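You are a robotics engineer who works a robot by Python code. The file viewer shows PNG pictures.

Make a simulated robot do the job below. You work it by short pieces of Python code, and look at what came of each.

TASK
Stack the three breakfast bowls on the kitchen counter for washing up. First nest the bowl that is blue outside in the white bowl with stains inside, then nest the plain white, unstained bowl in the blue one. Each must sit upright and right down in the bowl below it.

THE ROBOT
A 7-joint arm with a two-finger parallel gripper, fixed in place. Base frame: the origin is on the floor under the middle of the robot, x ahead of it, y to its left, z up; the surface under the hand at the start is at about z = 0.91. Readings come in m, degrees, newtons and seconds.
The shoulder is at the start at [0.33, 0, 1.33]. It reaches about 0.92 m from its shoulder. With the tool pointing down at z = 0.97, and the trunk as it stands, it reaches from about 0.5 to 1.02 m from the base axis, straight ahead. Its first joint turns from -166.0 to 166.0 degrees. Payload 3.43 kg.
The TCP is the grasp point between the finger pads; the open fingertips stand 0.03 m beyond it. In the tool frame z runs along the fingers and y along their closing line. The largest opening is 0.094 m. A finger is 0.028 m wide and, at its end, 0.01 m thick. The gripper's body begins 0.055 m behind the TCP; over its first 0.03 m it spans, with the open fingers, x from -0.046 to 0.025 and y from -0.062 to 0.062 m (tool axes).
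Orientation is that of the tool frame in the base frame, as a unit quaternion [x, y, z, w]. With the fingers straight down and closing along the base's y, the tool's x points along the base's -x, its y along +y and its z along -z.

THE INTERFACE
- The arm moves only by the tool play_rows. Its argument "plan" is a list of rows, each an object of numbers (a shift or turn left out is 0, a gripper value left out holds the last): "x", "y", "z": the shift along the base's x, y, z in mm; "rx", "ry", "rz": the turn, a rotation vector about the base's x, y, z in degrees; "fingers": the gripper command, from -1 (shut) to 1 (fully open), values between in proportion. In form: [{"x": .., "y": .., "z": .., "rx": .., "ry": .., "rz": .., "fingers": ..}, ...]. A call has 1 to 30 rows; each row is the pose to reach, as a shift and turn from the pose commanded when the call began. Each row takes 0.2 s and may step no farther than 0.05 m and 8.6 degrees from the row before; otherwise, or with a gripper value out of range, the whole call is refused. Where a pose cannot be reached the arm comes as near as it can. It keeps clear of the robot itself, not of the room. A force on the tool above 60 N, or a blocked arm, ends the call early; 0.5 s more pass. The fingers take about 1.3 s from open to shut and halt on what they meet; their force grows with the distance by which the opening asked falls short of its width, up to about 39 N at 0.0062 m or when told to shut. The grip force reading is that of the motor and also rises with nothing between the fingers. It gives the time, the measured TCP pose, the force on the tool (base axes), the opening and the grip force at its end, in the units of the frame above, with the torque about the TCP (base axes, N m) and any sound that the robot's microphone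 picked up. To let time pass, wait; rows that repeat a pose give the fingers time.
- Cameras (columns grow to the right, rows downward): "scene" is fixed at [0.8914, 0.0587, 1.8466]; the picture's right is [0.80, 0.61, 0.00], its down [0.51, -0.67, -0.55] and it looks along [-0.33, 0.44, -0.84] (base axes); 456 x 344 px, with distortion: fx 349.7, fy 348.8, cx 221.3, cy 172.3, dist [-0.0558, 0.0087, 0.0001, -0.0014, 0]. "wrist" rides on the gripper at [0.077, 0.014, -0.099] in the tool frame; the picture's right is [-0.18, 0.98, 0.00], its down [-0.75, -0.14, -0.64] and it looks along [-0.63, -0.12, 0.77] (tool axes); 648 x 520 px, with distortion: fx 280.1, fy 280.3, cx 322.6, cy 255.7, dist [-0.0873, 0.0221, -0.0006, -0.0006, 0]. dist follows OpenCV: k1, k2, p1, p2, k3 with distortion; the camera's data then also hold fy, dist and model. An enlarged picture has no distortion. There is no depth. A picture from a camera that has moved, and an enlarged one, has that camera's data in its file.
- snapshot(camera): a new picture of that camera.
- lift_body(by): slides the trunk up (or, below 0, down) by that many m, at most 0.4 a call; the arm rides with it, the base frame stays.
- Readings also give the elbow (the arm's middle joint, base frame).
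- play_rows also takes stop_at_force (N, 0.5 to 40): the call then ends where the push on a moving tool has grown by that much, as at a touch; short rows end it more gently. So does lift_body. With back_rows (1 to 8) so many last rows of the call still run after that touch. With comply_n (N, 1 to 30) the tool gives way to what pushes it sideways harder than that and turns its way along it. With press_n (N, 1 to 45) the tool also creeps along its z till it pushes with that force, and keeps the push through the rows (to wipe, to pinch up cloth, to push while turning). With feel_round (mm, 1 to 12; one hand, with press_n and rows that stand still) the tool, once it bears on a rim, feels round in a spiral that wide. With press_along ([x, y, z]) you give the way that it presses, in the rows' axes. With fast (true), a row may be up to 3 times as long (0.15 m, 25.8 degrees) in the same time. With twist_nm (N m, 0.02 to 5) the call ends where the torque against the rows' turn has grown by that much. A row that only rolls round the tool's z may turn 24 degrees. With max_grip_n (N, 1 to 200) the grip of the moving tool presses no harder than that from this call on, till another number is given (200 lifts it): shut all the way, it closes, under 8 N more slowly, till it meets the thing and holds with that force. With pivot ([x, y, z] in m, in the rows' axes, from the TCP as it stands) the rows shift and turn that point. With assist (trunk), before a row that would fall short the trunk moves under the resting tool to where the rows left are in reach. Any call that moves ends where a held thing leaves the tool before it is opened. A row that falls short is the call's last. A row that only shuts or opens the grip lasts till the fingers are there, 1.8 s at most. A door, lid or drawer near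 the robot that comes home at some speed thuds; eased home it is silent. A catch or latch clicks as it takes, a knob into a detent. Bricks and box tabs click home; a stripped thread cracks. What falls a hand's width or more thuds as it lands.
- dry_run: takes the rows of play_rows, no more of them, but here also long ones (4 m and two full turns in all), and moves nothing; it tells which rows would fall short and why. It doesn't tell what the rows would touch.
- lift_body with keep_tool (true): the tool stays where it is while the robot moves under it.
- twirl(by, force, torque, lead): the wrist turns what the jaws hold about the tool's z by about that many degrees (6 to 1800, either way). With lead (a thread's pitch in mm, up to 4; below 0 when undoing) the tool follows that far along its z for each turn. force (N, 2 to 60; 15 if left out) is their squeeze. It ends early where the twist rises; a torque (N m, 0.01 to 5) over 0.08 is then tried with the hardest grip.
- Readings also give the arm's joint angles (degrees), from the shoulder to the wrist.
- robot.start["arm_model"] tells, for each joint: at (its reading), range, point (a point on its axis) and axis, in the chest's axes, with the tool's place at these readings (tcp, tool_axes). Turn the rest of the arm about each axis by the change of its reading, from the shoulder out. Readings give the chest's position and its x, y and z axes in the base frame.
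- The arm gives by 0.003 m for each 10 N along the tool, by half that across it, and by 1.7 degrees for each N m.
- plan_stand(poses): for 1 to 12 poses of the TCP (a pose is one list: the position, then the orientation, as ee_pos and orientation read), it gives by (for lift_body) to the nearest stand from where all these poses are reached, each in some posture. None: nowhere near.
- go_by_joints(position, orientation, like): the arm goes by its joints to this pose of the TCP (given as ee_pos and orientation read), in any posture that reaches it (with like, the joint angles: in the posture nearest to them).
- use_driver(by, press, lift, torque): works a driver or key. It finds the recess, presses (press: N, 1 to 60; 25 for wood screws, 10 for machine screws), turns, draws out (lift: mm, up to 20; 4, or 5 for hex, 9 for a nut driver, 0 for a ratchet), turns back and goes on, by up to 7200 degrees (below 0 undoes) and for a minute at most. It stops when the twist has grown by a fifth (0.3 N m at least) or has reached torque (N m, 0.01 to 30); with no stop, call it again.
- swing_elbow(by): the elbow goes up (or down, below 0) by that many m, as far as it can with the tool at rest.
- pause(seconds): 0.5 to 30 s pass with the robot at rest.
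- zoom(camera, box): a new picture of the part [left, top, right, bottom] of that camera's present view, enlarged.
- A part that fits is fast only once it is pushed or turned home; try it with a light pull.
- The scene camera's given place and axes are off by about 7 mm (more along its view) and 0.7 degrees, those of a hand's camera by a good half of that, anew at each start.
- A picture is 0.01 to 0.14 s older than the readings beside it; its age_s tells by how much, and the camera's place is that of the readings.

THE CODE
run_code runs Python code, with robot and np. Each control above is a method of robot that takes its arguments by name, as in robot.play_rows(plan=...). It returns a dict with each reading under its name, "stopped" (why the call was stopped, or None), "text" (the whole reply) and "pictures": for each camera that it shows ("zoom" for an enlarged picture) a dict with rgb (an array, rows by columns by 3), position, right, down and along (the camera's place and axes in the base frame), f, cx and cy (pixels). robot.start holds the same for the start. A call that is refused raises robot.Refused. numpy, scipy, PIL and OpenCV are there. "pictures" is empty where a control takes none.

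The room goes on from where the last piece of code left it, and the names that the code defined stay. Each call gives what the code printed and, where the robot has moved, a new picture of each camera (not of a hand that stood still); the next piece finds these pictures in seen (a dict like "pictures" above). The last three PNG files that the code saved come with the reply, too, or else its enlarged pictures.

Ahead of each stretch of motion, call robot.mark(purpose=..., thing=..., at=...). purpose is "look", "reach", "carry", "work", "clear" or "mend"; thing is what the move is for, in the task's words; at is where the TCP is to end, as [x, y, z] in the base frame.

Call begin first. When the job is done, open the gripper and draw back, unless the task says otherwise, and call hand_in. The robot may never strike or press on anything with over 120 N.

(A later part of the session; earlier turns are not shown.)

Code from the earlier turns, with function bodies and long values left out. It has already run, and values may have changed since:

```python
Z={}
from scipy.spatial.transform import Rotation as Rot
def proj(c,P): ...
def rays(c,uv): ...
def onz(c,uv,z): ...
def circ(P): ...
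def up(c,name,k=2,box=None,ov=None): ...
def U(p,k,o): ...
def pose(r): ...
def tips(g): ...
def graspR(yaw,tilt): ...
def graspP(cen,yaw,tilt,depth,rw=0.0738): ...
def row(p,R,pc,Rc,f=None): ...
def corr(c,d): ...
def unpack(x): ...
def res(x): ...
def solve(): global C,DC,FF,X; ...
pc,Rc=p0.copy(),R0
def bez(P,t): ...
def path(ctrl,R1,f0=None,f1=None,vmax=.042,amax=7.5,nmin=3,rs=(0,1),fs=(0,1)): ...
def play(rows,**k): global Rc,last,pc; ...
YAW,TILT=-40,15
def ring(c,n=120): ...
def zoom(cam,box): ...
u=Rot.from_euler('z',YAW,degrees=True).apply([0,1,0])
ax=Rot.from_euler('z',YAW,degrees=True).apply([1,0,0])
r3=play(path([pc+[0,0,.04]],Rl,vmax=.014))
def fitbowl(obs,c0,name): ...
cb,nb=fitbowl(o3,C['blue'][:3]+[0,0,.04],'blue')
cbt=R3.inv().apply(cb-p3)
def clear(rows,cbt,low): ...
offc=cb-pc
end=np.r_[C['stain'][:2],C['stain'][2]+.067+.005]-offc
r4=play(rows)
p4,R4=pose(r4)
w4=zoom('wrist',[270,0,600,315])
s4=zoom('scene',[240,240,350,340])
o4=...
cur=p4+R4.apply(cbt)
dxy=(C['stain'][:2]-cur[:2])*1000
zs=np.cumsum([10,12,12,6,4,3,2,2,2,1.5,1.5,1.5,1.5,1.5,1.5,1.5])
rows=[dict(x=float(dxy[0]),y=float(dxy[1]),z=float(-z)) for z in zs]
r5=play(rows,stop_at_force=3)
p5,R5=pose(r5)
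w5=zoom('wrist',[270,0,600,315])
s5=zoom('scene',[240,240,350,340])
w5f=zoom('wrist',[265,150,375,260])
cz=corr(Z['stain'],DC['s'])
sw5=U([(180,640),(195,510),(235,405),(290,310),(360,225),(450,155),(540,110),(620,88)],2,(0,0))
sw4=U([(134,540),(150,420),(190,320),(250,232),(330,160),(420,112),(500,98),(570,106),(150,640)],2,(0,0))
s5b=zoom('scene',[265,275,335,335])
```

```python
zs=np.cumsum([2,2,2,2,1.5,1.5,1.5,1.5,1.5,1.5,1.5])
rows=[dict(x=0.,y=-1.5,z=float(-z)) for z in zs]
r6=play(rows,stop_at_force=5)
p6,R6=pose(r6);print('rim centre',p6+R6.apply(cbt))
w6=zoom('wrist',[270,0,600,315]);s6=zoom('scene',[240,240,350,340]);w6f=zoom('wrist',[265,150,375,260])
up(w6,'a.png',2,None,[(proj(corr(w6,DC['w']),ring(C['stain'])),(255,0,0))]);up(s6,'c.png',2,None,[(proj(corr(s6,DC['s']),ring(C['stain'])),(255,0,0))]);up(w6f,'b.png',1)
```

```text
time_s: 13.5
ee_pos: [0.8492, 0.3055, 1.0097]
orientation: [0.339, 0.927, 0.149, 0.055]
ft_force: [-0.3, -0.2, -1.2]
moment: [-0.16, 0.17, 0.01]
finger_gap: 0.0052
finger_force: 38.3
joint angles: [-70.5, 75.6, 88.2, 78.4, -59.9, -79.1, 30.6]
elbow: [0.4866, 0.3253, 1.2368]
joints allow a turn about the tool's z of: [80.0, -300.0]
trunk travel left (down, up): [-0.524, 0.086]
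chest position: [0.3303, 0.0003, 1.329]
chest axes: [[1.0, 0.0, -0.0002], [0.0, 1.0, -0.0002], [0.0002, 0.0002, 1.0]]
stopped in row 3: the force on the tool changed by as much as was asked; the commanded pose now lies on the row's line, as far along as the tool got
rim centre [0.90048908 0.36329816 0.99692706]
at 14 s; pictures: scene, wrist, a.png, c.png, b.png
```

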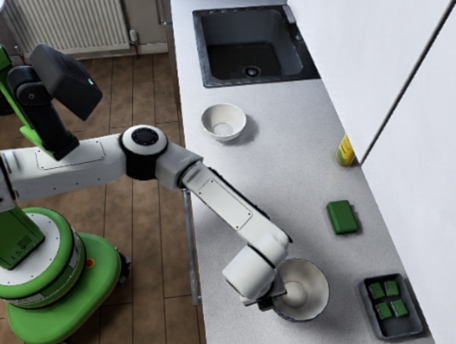

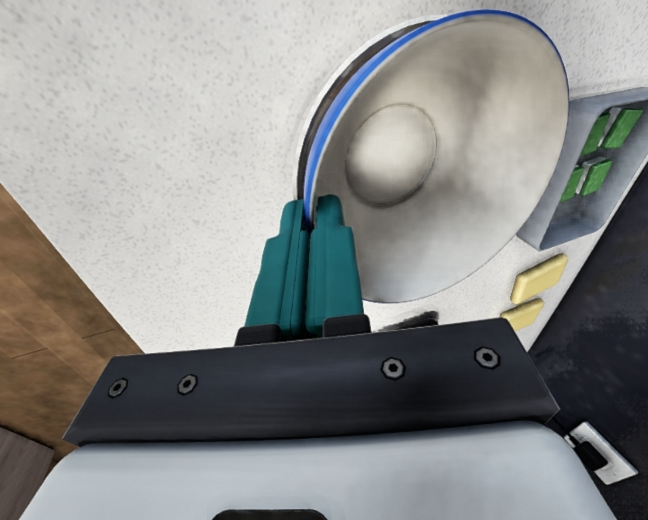

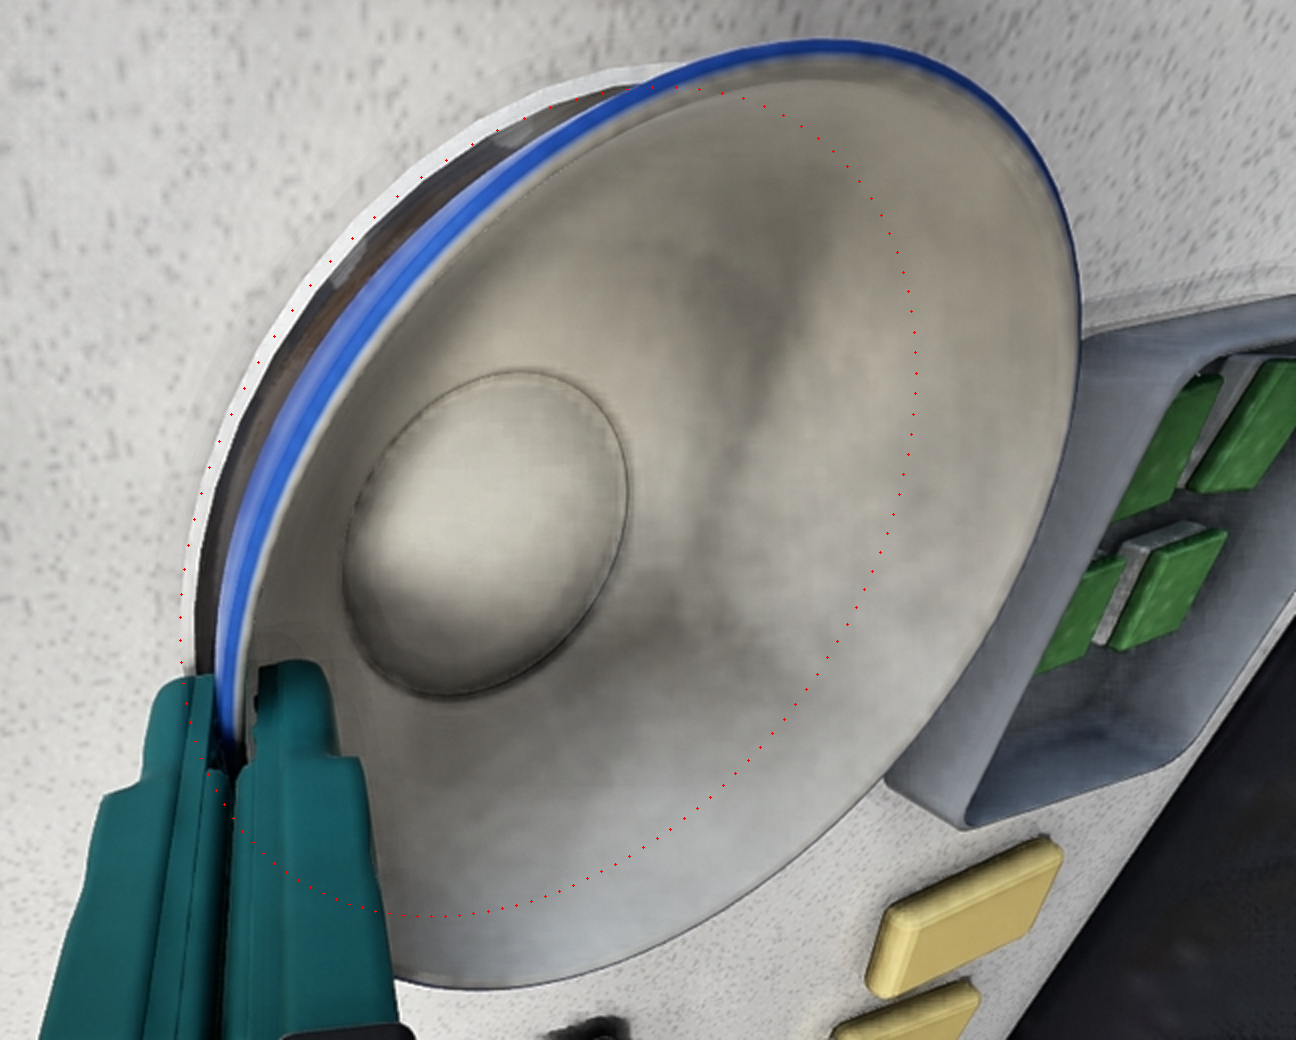

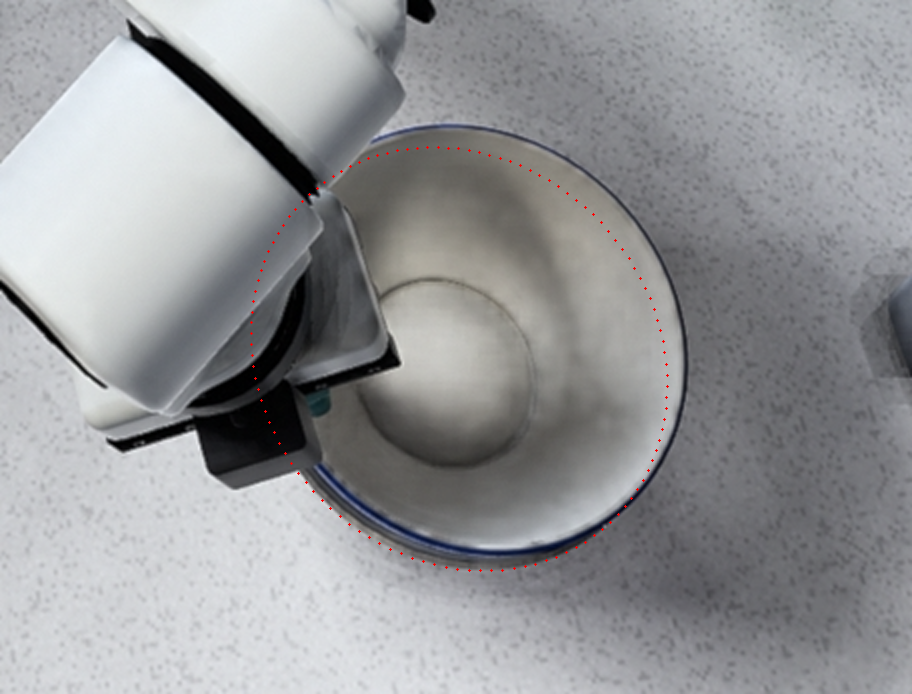

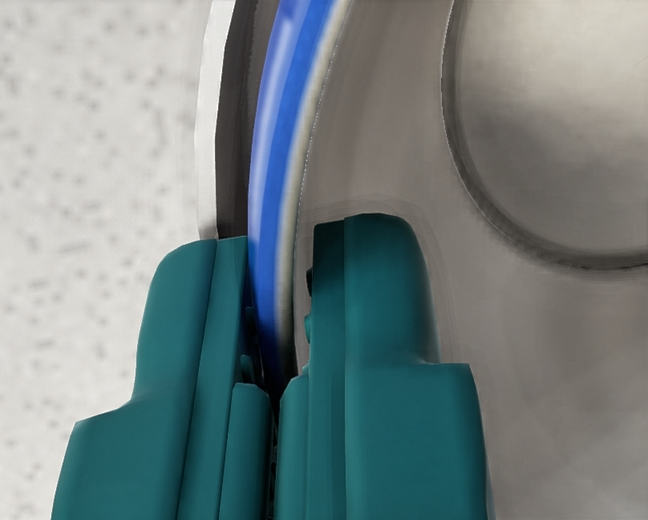

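```python
r=robot.snapshot(camera='wrist');print(r['text'],r.keys())
s6b=zoom('scene',[265,275,335,335]);up(s6b,'c.png',2,None,[(proj(corr(s6b,DC['s']),ring(C['stain'])),(255,0,0))])
w6g=zoom('wrist',[280,10,450,150]);up(w6g,'a.png',2,None,[(proj(corr(w6g,DC['w']),ring(C['stain'],240)),(255,0,0))])
for r in (r3,r4,r5,r6):
    F=np.array(r['ft_force']);M=np.array(r['moment']);print(np.round([F@u,F@ax,F[2]],2),np.round([M@u,M@ax,M[2]],3))
```

```text
taken dict_keys(['stopped', 'text', 'taken', 'pictures'])
[ 0.05  0.22 -2.5 ] [ 0.025 -0.204 -0.03 ]
[-0.62 -0.27 -3.3 ] [ 0.013 -0.233  0.   ]
[ 0.83 -0.57 -2.8 ] [-0.012 -0.264 -0.01 ]
[-0.35 -0.1  -1.2 ] [ 0.027 -0.232  0.01 ]
at 14 s; pictures: c.png, a.png
```

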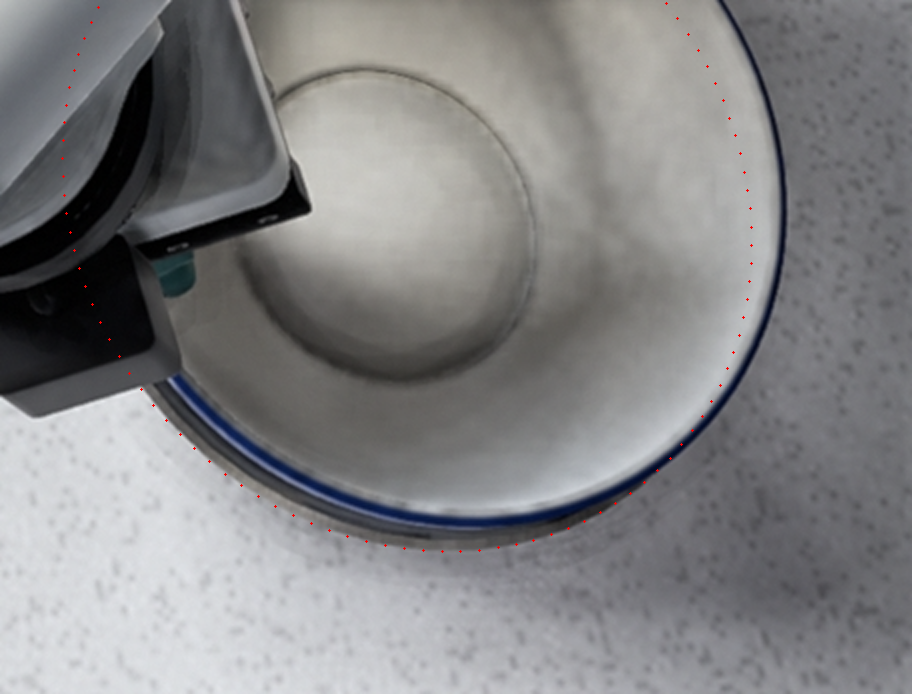

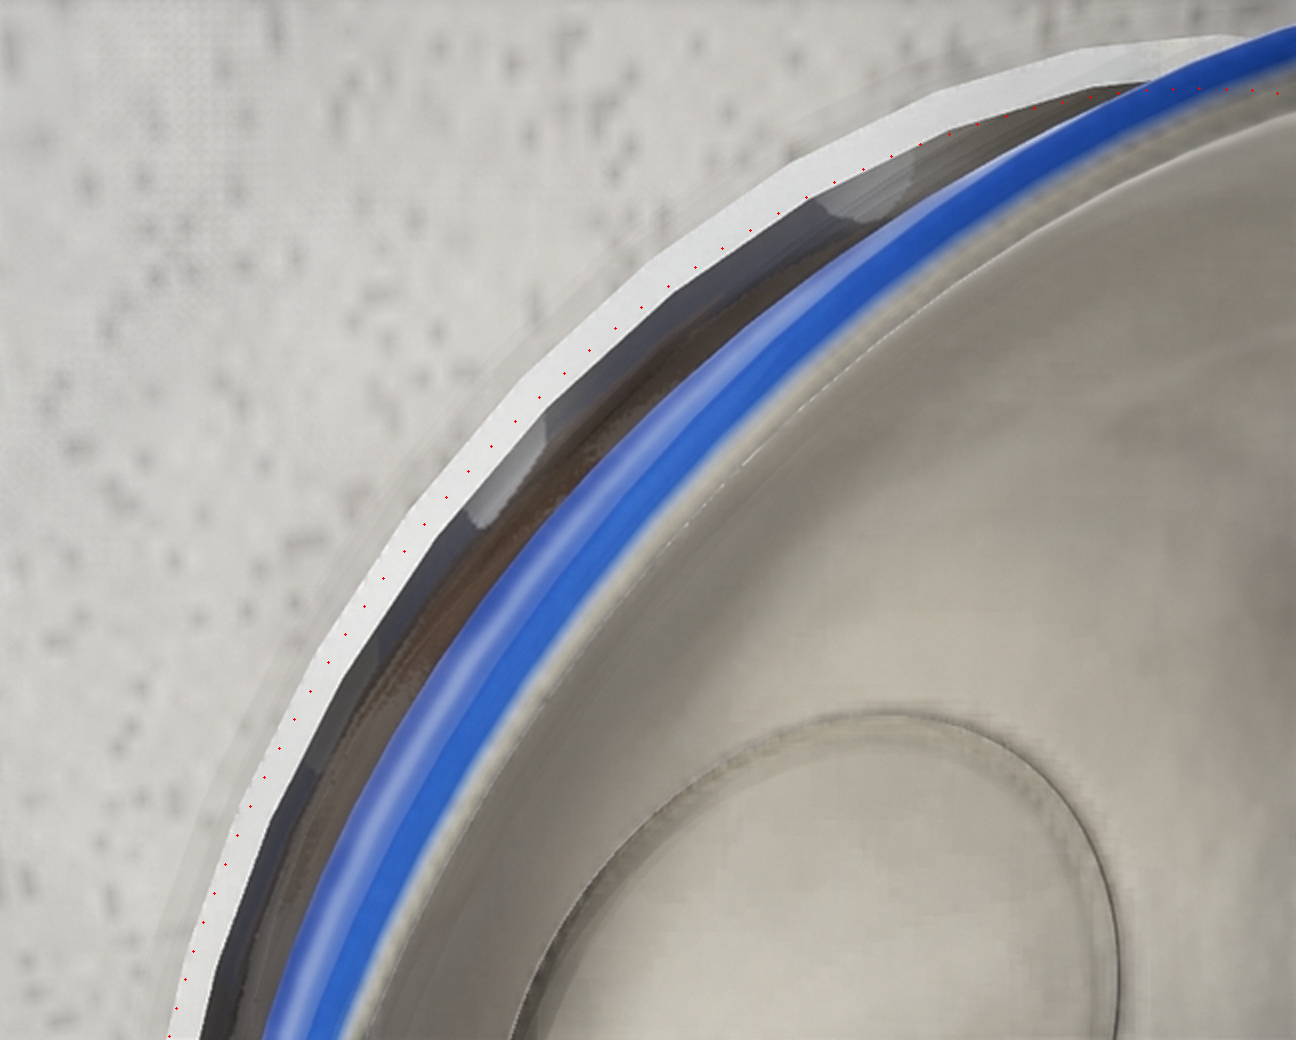

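```python
rows=[dict(z=-1.),dict(z=-2.),dict(z=-3.)]+[dict(z=-3.)]*3
r7=play(rows)
p7,R7=pose(r7);print('rim centre',p7+R7.apply(cbt))
F=np.array(r7['ft_force']);M=np.array(r7['moment']);print(np.round([F@u,F@ax,F[2]],2),np.round([M@u,M@ax,M[2]],3))
w7=zoom('wrist',[270,0,600,315]);s7=zoom('scene',[265,275,335,335])
up(w7,'a.png',2,None,[(proj(corr(w7,DC['w']),ring(C['stain'])),(255,0,0))]);up(s7,'c.png',2,None,[(proj(corr(s7,DC['s']),ring(C['stain'])),(255,0,0))])
```

```text
time_s: 14.8
ee_pos: [0.8494, 0.305, 1.0095]
orientation: [0.336, 0.928, 0.15, 0.054]
ft_force: [-1.5, 0.1, 3.0]
mean force: [-1.14, 0.2, 2.94]
moment: [-0.06, 0.04, 0.0]
finger_gap: 0.0052
finger_force: 38.7
joint angles: [-70.4, 75.5, 88.2, 78.4, -59.8, -79.3, 30.4]
elbow: [0.4855, 0.3262, 1.2386]
joints allow a turn about the tool's z of: [80.0, -300.0]
trunk travel left (down, up): [-0.524, 0.086]
chest position: [0.3301, 0.0003, 1.3291]
chest axes: [[1.0, 0.0, -0.0001], [0.0, 1.0, -0.0001], [0.0001, 0.0001, 1.0]]
rim centre [0.90029844 0.36316226 0.99681747]
[-0.89 -1.21  3.  ] [-0.008 -0.072  0.   ]
at 15 s; pictures: scene, wrist, a.png, c.png
```

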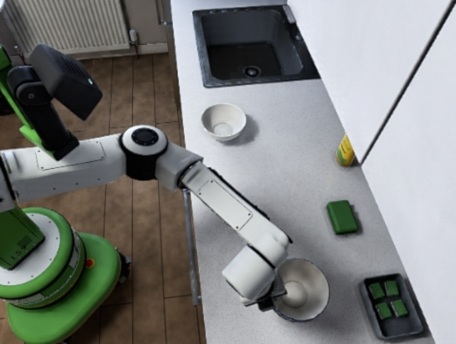

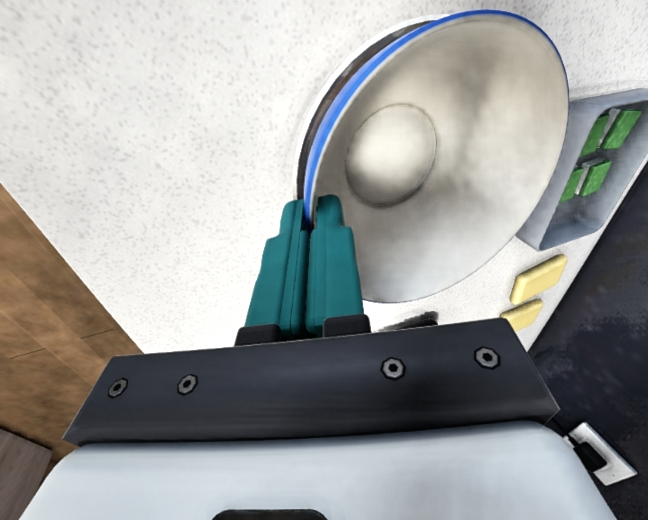

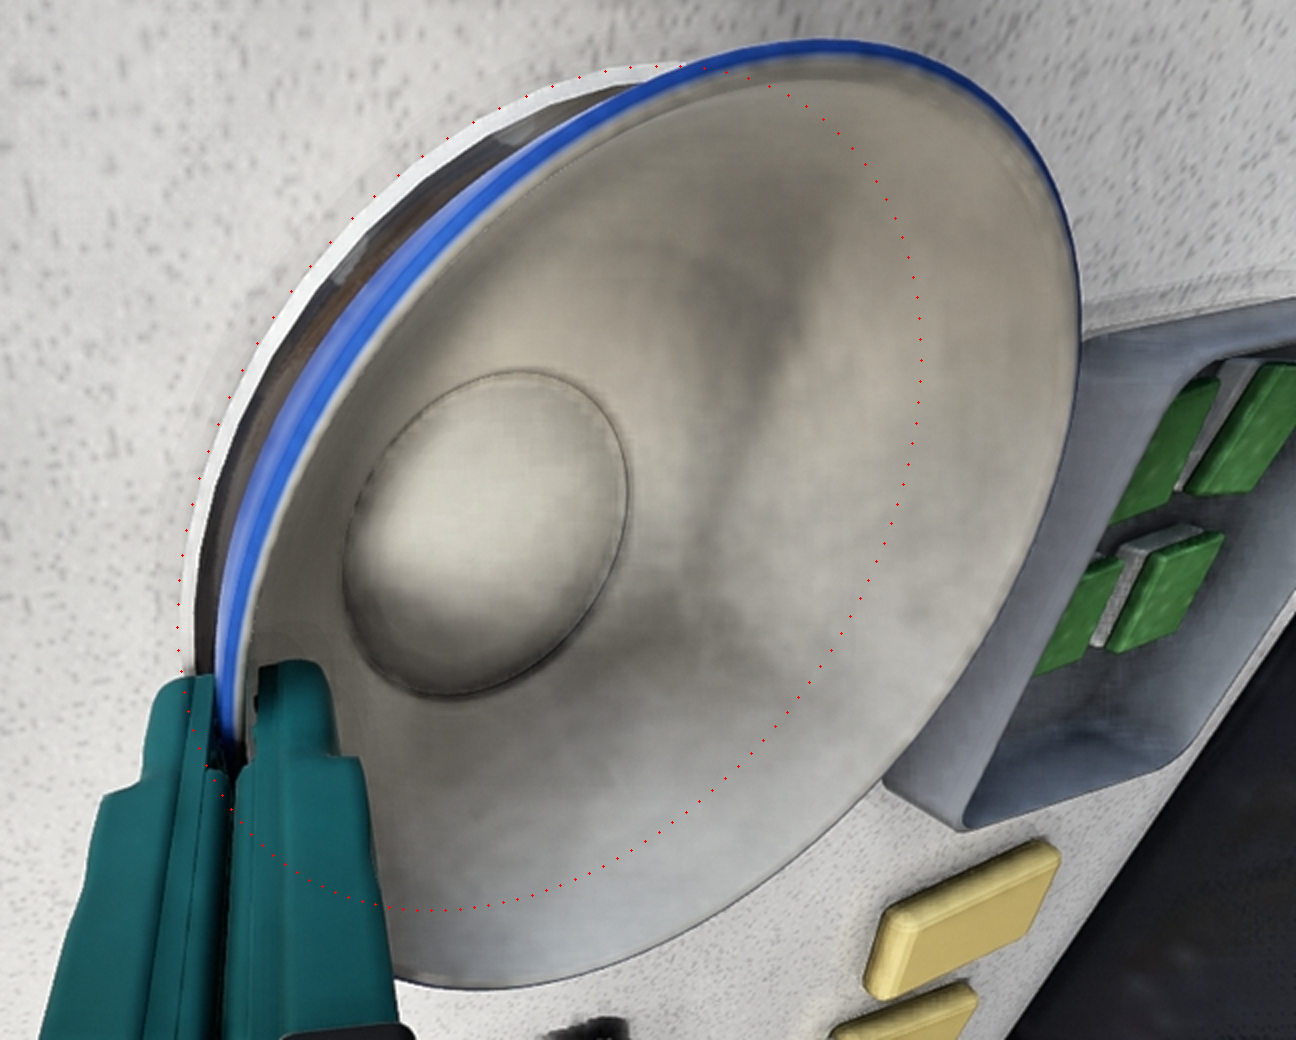

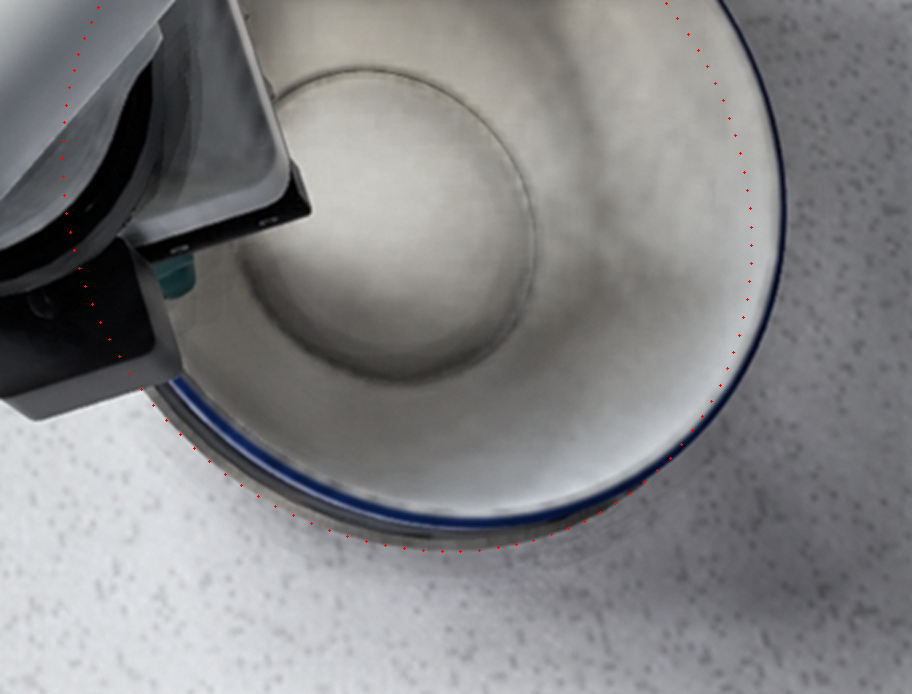

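```python
back=pc-Rc.apply([0,0,.055])
robot.mark(purpose='clear',thing='bowl that is blue outside',at=[float(v) for v in back])
d=(back-pc)*1000
rows=[dict(z=1.5),dict(z=1.5,fingers=-.3)]+[dict(x=float(d[0]*t),y=float(d[1]*t),z=float(d[2]*t),fingers=-.3+.15*t) for t in (.2,.6,1)]
r8=play(rows)
p8,R8=pose(r8)
w8=zoom('wrist',[280,0,540,260]);s8=zoom('scene',[255,245,345,335])
up(w8,'a.png',2,None,[(proj(corr(w8,DC['w']),ring(C['stain'])),(255,0,0))]);up(s8,'c.png',2,None,[(proj(corr(s8,DC['s']),ring(C['stain'])),(255,0,0))])
```

```text
time_s: 17.0
ee_pos: [0.8373, 0.2905, 1.0585]
orientation: [0.337, 0.928, 0.148, 0.053]
ft_force: [0.4, 0.2, 0.1]
moment: [0.03, -0.01, -0.02]
finger_gap: 0.0401
finger_force: 0.1
joint angles: [-71.8, 78.6, 85.4, 84.5, -62.3, -84.8, 27.8]
elbow: [0.4797, 0.3338, 1.2581]
joints allow a turn about the tool's z of: [30.0, -240.0]
trunk travel left (down, up): [-0.524, 0.086]
chest position: [0.3302, 0.0003, 1.329]
chest axes: [[1.0, 0.0, -0.0002], [0.0, 1.0, -0.0001], [0.0002, 0.0001, 1.0]]
at 17 s; pictures: scene, wrist, a.png, c.png
```

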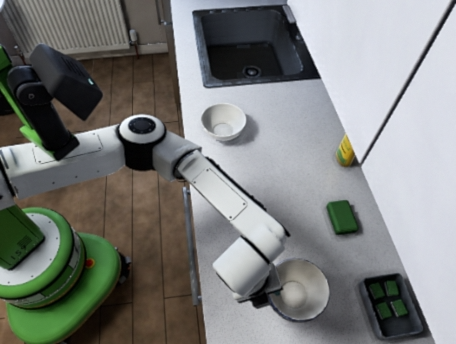

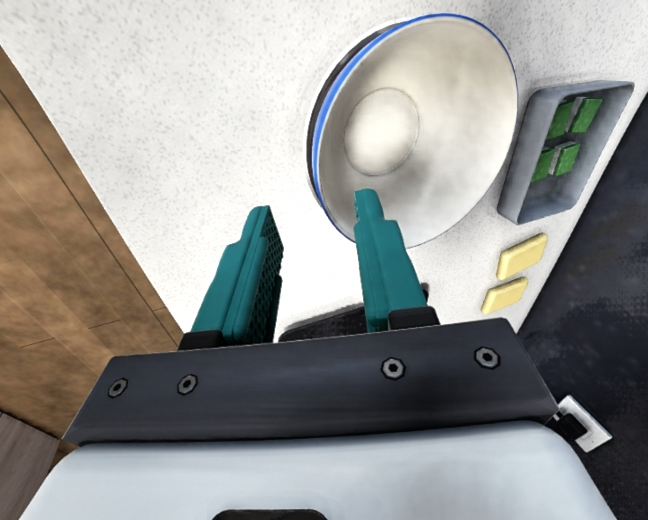

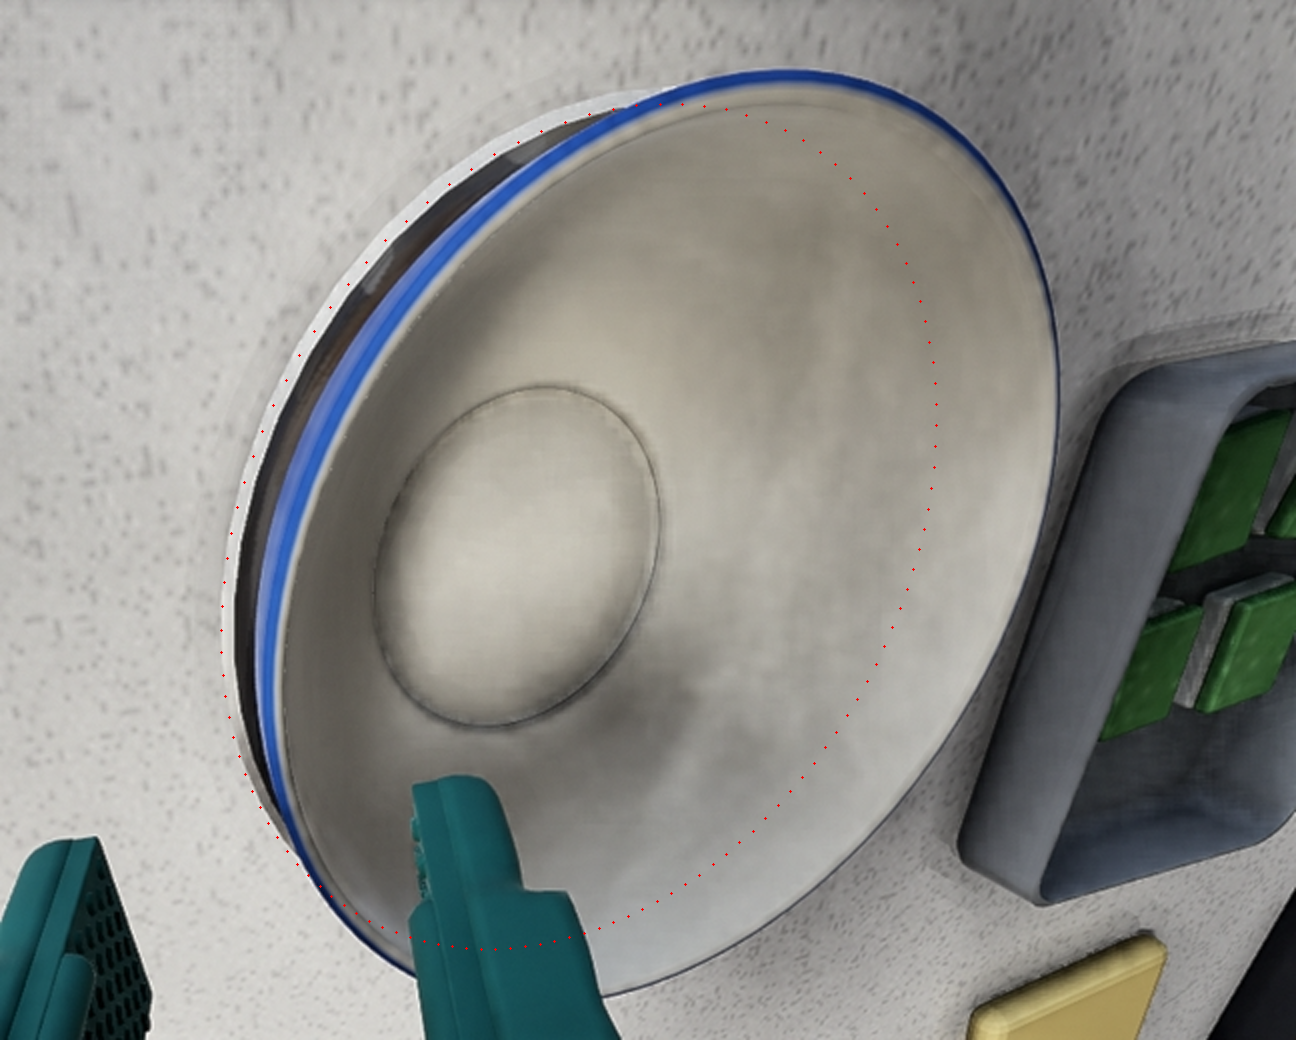

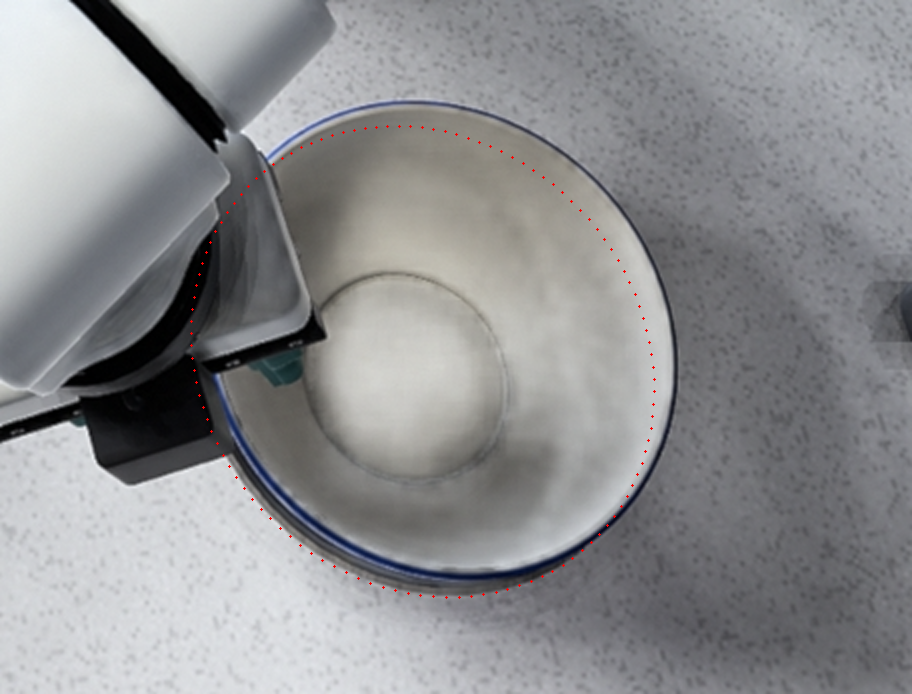

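```python
o8=[('w',w8,'r',U([(790,69),(680,88),(900,95),(1000,178),(1059,380),(1040,545),(900,800),(750,940),(615,995),(410,975),(340,920),(300,860)],2,(0,0))),
('w',w8,'f',U([(545,386),(620,417),(660,510),(635,620),(570,698),(490,727),(410,695),(374,595),(398,490),(465,412)],2,(0,0)))]
o8s=[('s',s8,'r',U([(415,100),(330,122),(520,129),(615,212),(677,370),(655,470),(275,155)],2,(0,0))),('s',s8,'f',U([(395,272),(470,305),(508,390),(480,455),(415,483),(335,445),(306,370),(325,303)],2,(0,0)))]
c0=[.9,.362,.994]
cB,nB=fitbowl(o8,c0,'blue');fitbowl(o8s,c0,'blue');fitbowl(o8+o8s,c0,'blue')
gP,RP=graspP(C['plain'][:3],YAW,17,.014,.0732)
preP=gP-RP.apply([0,0,.06])
mid=(pc+preP)/2
rows=path([pc+[-.03,0,.04],preP-RP.apply([0,0,.06])+[.05,-.05,0],preP],RP,-.15,-.15,vmax=.046)
print(gP,preP,len(rows),robot.dry_run(plan=rows)['text'])
print(np.round([[r[a] for a in 'xyz'] for r in rows]+pc*1000))
```

```text
centre [0.8991 0.3634 0.9944] tilt toward u, ax [0.12 0.3 ] rms 0.36 0.9
centre [0.9019 0.3628 0.9896] tilt toward u, ax [-0.19  1.99] rms 0.6 1.4
centre [0.9004 0.363  0.993 ] tilt toward u, ax [-0.22  0.44] rms 0.9 2.2
[0.37221751 0.64180195 0.99091142] [0.36094154 0.62836377 1.04828971] 18 every row is in reach
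[[ 829.  295. 1066.]
 [ 812.  303. 1072.]
 [ 790.  316. 1077.]
 [ 763.  332. 1081.]
 [ 732.  351. 1085.]
 [ 699.  372. 1087.]
 [ 663.  396. 1089.]
 [ 626.  421. 1090.]
 [ 589.  446. 1090.]
 [ 552.  472. 1089.]
 [ 515.  498. 1087.]
 [ 481.  523. 1084.]
 [ 450.  547. 1080.]
 [ 422.  570. 1075.]
 [ 398.  590. 1069.]
 [ 380.  607. 1062.]
 [ 367.  620. 1055.]
 [ 361.  628. 1048.]]
at 17 s; pictures: scene, wrist
```

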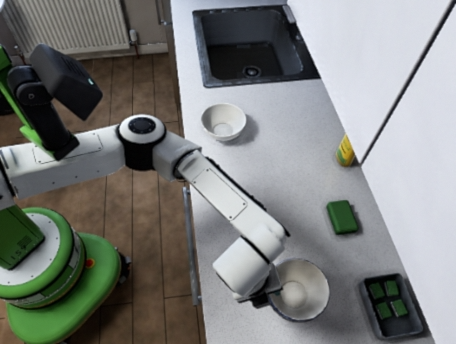

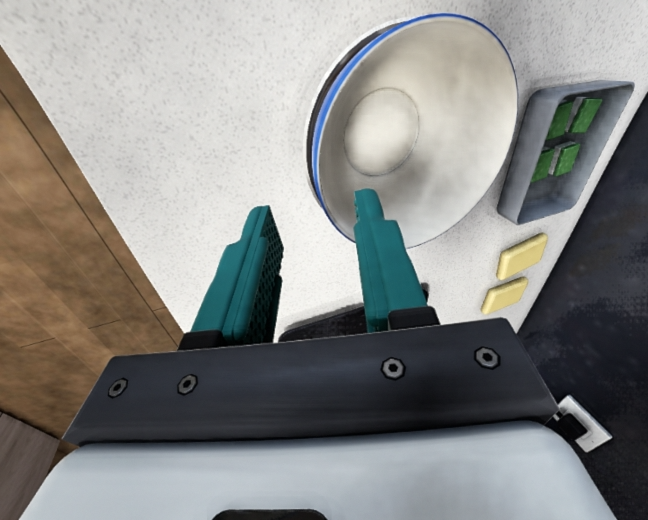

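```python
robot.mark(purpose='reach',thing='plain white, unstained bowl',at=[float(v) for v in gP])
r9=play(rows);p9,R9=pose(r9);print(pc)
w9=zoom('wrist',[300,0,535,255]);cc=corr(w9,DC['w'])
up(w9,'a.png',2,None,[(proj(cc,ring(C['plain'])),(255,0,0)),(proj(cc,ring(C['plain_f'],60)),(255,0,0))])
s9=zoom('scene',[255,245,345,335]);up(s9,'c.png',2,None,[(proj(corr(s9,DC['s']),ring(C['stain'])),(255,0,0))])
```

```text
time_s: 21.1
ee_pos: [0.3606, 0.6282, 1.0481]
orientation: [0.339, 0.93, 0.136, 0.05]
ft_force: [0.2, -0.4, -0.2]
moment: [0.0, -0.03, 0.02]
finger_gap: 0.0401
finger_force: 0.0
joint angles: [-127.7, 76.7, 84.2, 67.4, -78.8, -73.7, 101.6]
elbow: [0.1416, 0.3111, 1.2507]
joints allow a turn about the tool's z of: [70.0, -280.0]
trunk travel left (down, up): [-0.524, 0.086]
chest position: [0.3301, -0.0004, 1.3316]
chest axes: [[1.0, 0.0, 0.0], [0.0, 1.0, -0.0002], [0.0, 0.0002, 1.0]]
[0.36094159 0.62836353 1.04828969]
at 21 s; pictures: scene, wrist, a.png, c.png
```

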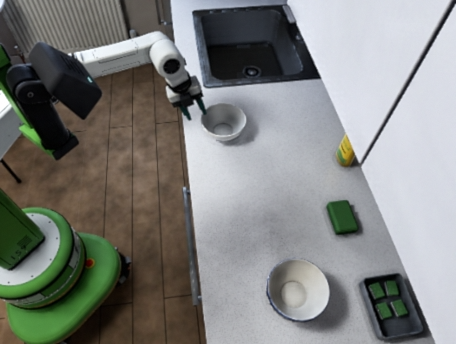

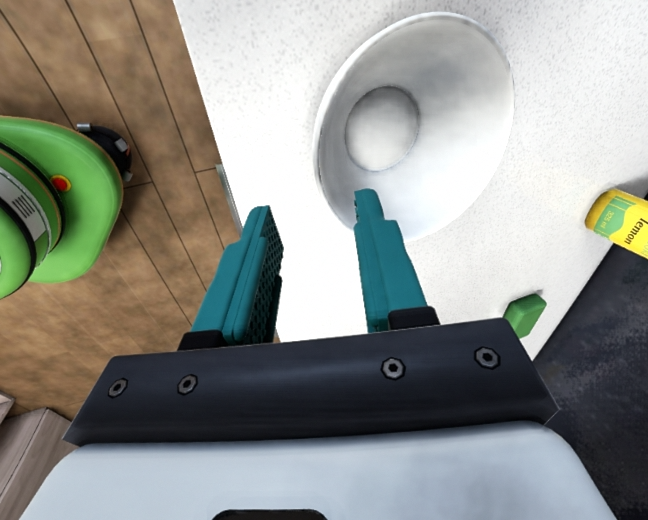

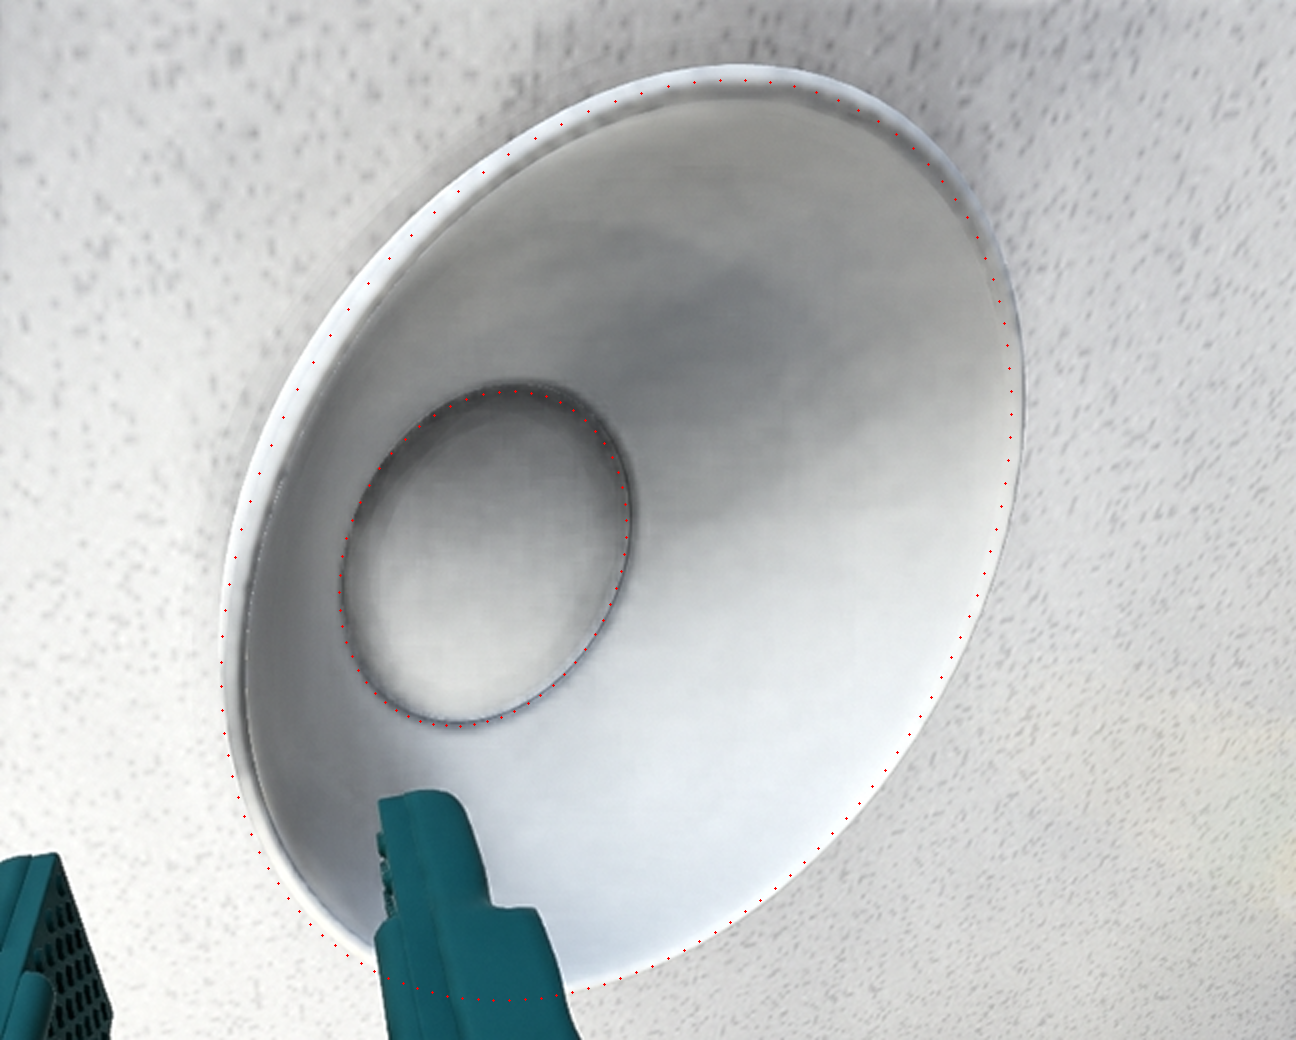

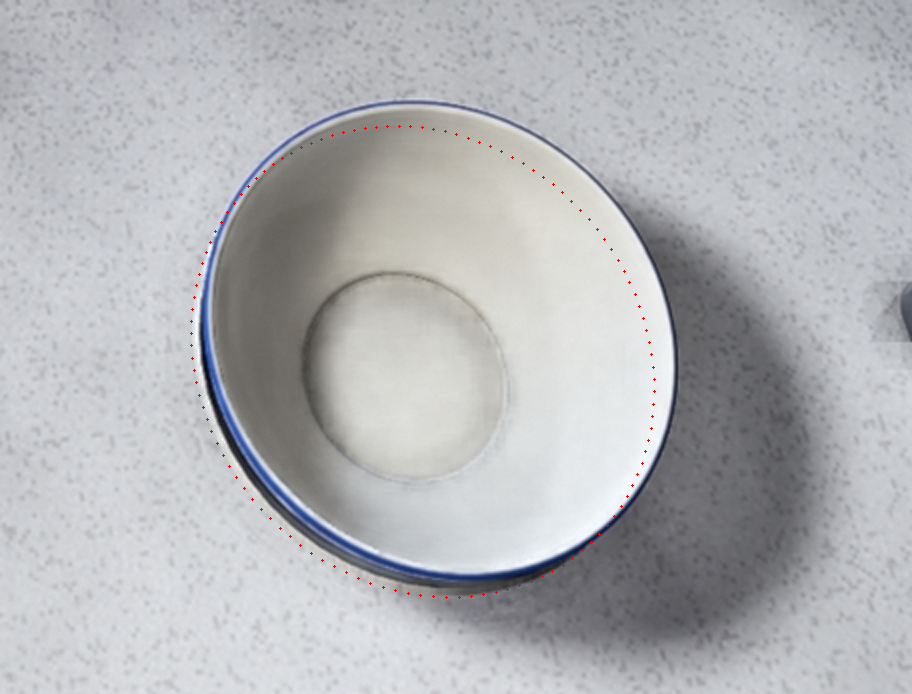

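```python
o9=[('w',w9,'r',U([(735,64),(640,78),(840,84),(930,143),(1025,390),(1010,530),(960,665),(850,820),(720,933),(600,987),(222,660),(232,760),(285,885),(540,121)],2,(0,0))),
('w',w9,'f',U([(520,384),(590,410),(631,510),(610,612),(545,692),(460,724),(385,700),(342,590),(368,485),(435,408)],2,(0,0)))]
cP,nP=fitbowl(o9,C['plain'][:3],'plain');print(C['plain'])
cP=np.r_[cP[:2],(cP[2]+C['plain'][2])/2]
gP,RP=graspP(cP,YAW,17,.014,.0732);print(gP)
assert np.linalg.norm(cP-C['plain'][:3])<.004
rows=path([gP],RP,-.15,-.45,vmax=.02)
rows+=[dict(rows[-1])];rows+=[dict(rows[-1],fingers=-1)]
r10=play(rows);p10,R10=pose(r10)
w10=zoom('wrist',[290,0,590,315]);up(w10,'a.png',2)
```

```text
centre [0.4211 0.7024 0.978 ] tilt toward u, ax [-0.02 -0.02] rms 0.35 0.8
[0.42227649 0.70145992 0.97561055 0.07496039]
[0.3710657  0.64274215 0.99209746]
time_s: 23.5
ee_pos: [0.3718, 0.6423, 0.9918]
orientation: [0.338, 0.93, 0.138, 0.051]
ft_force: [-0.5, -1.9, -0.1]
mean force: [0.21, -0.26, 0.18]
moment: [0.11, 0.0, -0.05]
finger_gap: 0.0042
finger_force: 39.0
joint angles: [-123.8, 73.2, 86.2, 59.9, -77.8, -68.4, 104.7]
elbow: [0.1611, 0.3175, 1.2255]
joints allow a turn about the tool's z of: [60.0, -280.0]
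trunk travel left (down, up): [-0.524, 0.086]
chest position: [0.3302, -0.0, 1.3277]
chest axes: [[1.0, -0.0001, 0.0], [0.0001, 1.0, -0.0001], [0.0, 0.0001, 1.0]]
at 24 s; pictures: scene, wrist, a.png
```

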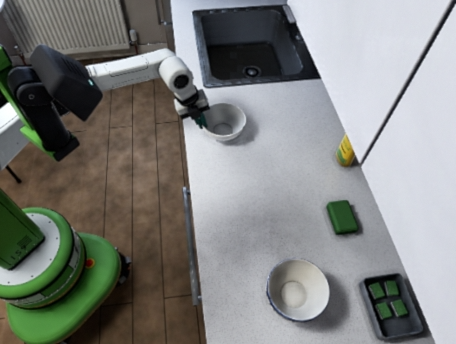

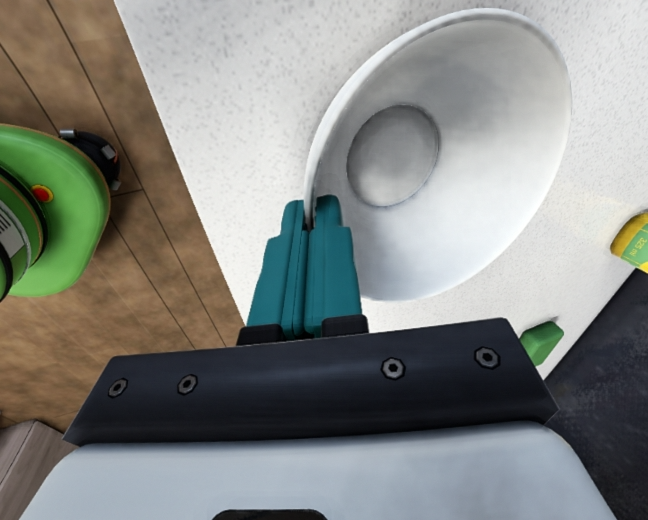

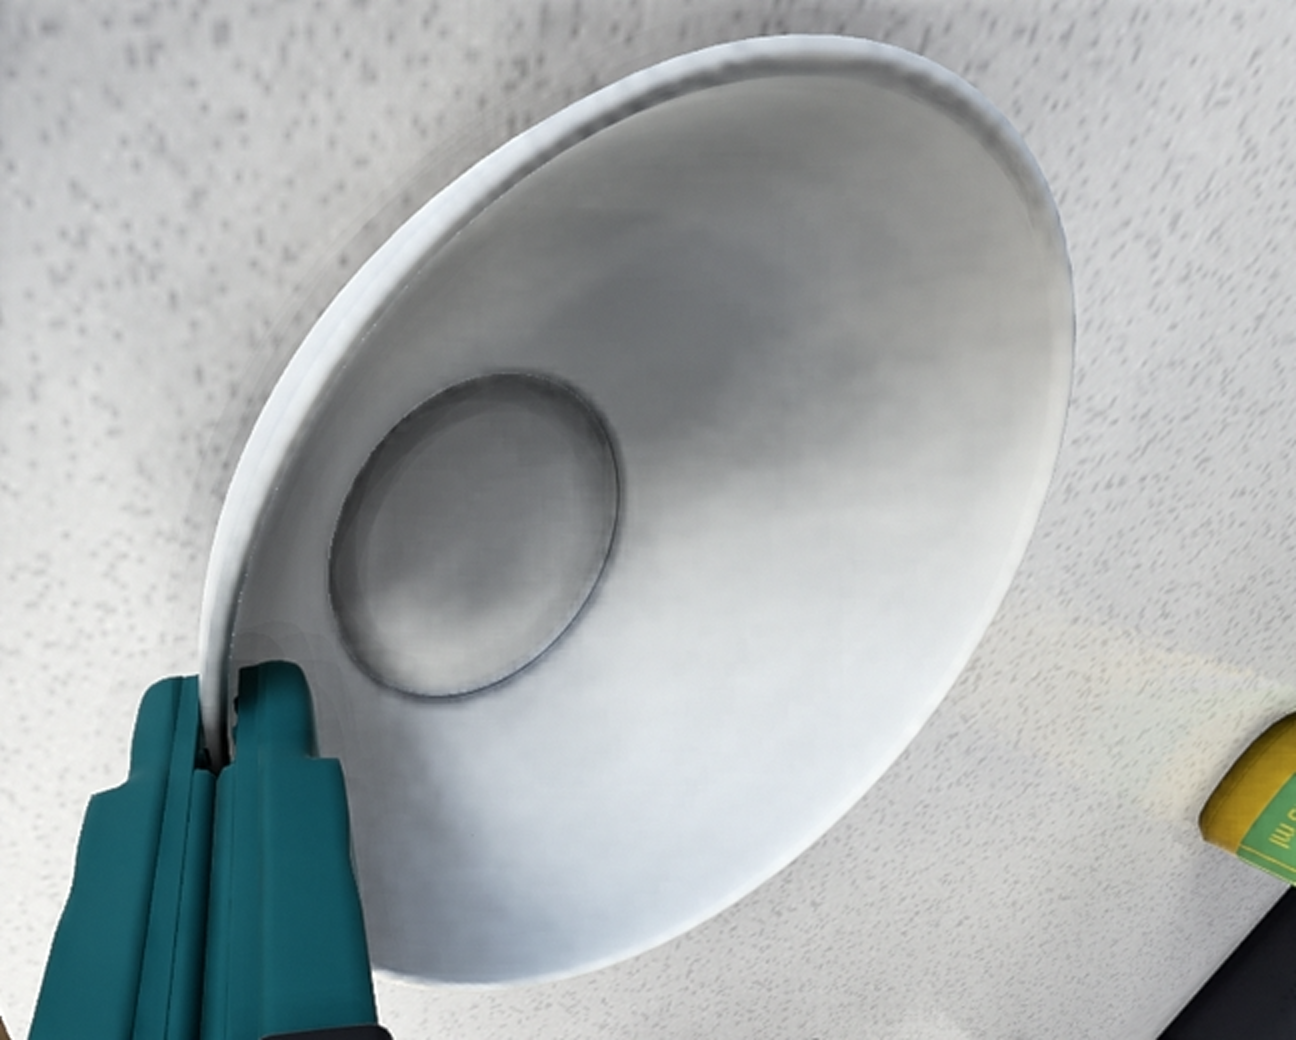

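```python
o10=[('w',w10,'r',U([(805,33),(700,53),(910,54),(1010,128),(1075,320),(1055,475),(1000,610),(900,755),(740,895),(600,964),(480,985),(390,977),(600,94)],2,(0,0))),
('w',w10,'f',U([(510,374),(585,403),(620,490),(595,597),(525,670),(440,699),(365,670),(330,575),(357,474),(428,400)],2,(0,0)))]
c10,n10=fitbowl(o10,cP,'plain');cpt=R10.inv().apply(c10-p10);print(cpt,R10.inv().apply(n10))
R18=graspR(YAW,18)
cB=np.array([.8997,.3631,.994])
end=cB+[0,0,.067+.008]-R18.apply(cpt)
rows=path([pc+[0,0,.12],end+[-.02,.01,.07],end],R18,vmax=.043,rs=(0,.1))
clear(rows,cpt,cB);print(len(rows),robot.dry_run(plan=rows)['text'])
robot.mark(purpose='carry',thing='plain white, unstained bowl',at=[float(v) for v in cB+[0,0,.018]-R18.apply(cpt)])
r11=play(rows);p11,R11=pose(r11)
w11=zoom('wrist',[270,0,600,315]);s11=zoom('scene',[245,230,355,335])
up(w11,'a.png',2,None,[(proj(corr(w11,DC['w']),ring(np.r_[cB,.0751])),(255,0,0))]);up(s11,'c.png',2)
```

```text
centre [0.4209 0.7    0.9754] tilt toward u, ax [-1.78 -0.39] rms 0.44 1.1
[-0.0005845   0.06774115  0.03776812] [ 0.00524981  0.26105311 -0.96531016]
0.585 -0.074 | 0.577 -0.059 | 0.562 -0.043 | 0.54 -0.028 | 0.513 -0.015 | 0.481 -0.003 | 0.446 0.007 | 0.409 0.016 | 0.369 0.024 | 0.328 0.03 | 0.287 0.035 | 0.246 0.039 | 0.206 0.041 | 0.167 0.042 | 0.131 0.042 | 0.097 0.04 | 0.067 0.036 | 0.041 0.032 | 0.02 0.025 | 0.006 0.017 | 0.0 0.008 | 
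21 every row is in reach
time_s: 28.1
ee_pos: [0.8491, 0.3027, 1.0853]
orientation: [0.34, 0.928, 0.145, 0.054]
ft_force: [-0.6, -0.3, -3.6]
moment: [-0.2, 0.2, -0.05]
finger_gap: 0.0042
finger_force: 39.2
joint angles: [-70.3, 77.7, 79.3, 81.1, -61.0, -88.9, 32.5]
elbow: [0.4842, 0.3317, 1.2562]
joints allow a turn about the tool's z of: [50.0, -230.0]
trunk travel left (down, up): [-0.524, 0.086]
chest position: [0.3293, -0.0001, 1.3293]
chest axes: [[1.0, 0.0, -0.0004], [0.0, 1.0, -0.0001], [0.0004, 0.0001, 1.0]]
at 28 s; pictures: scene, wrist, a.png, c.png
```

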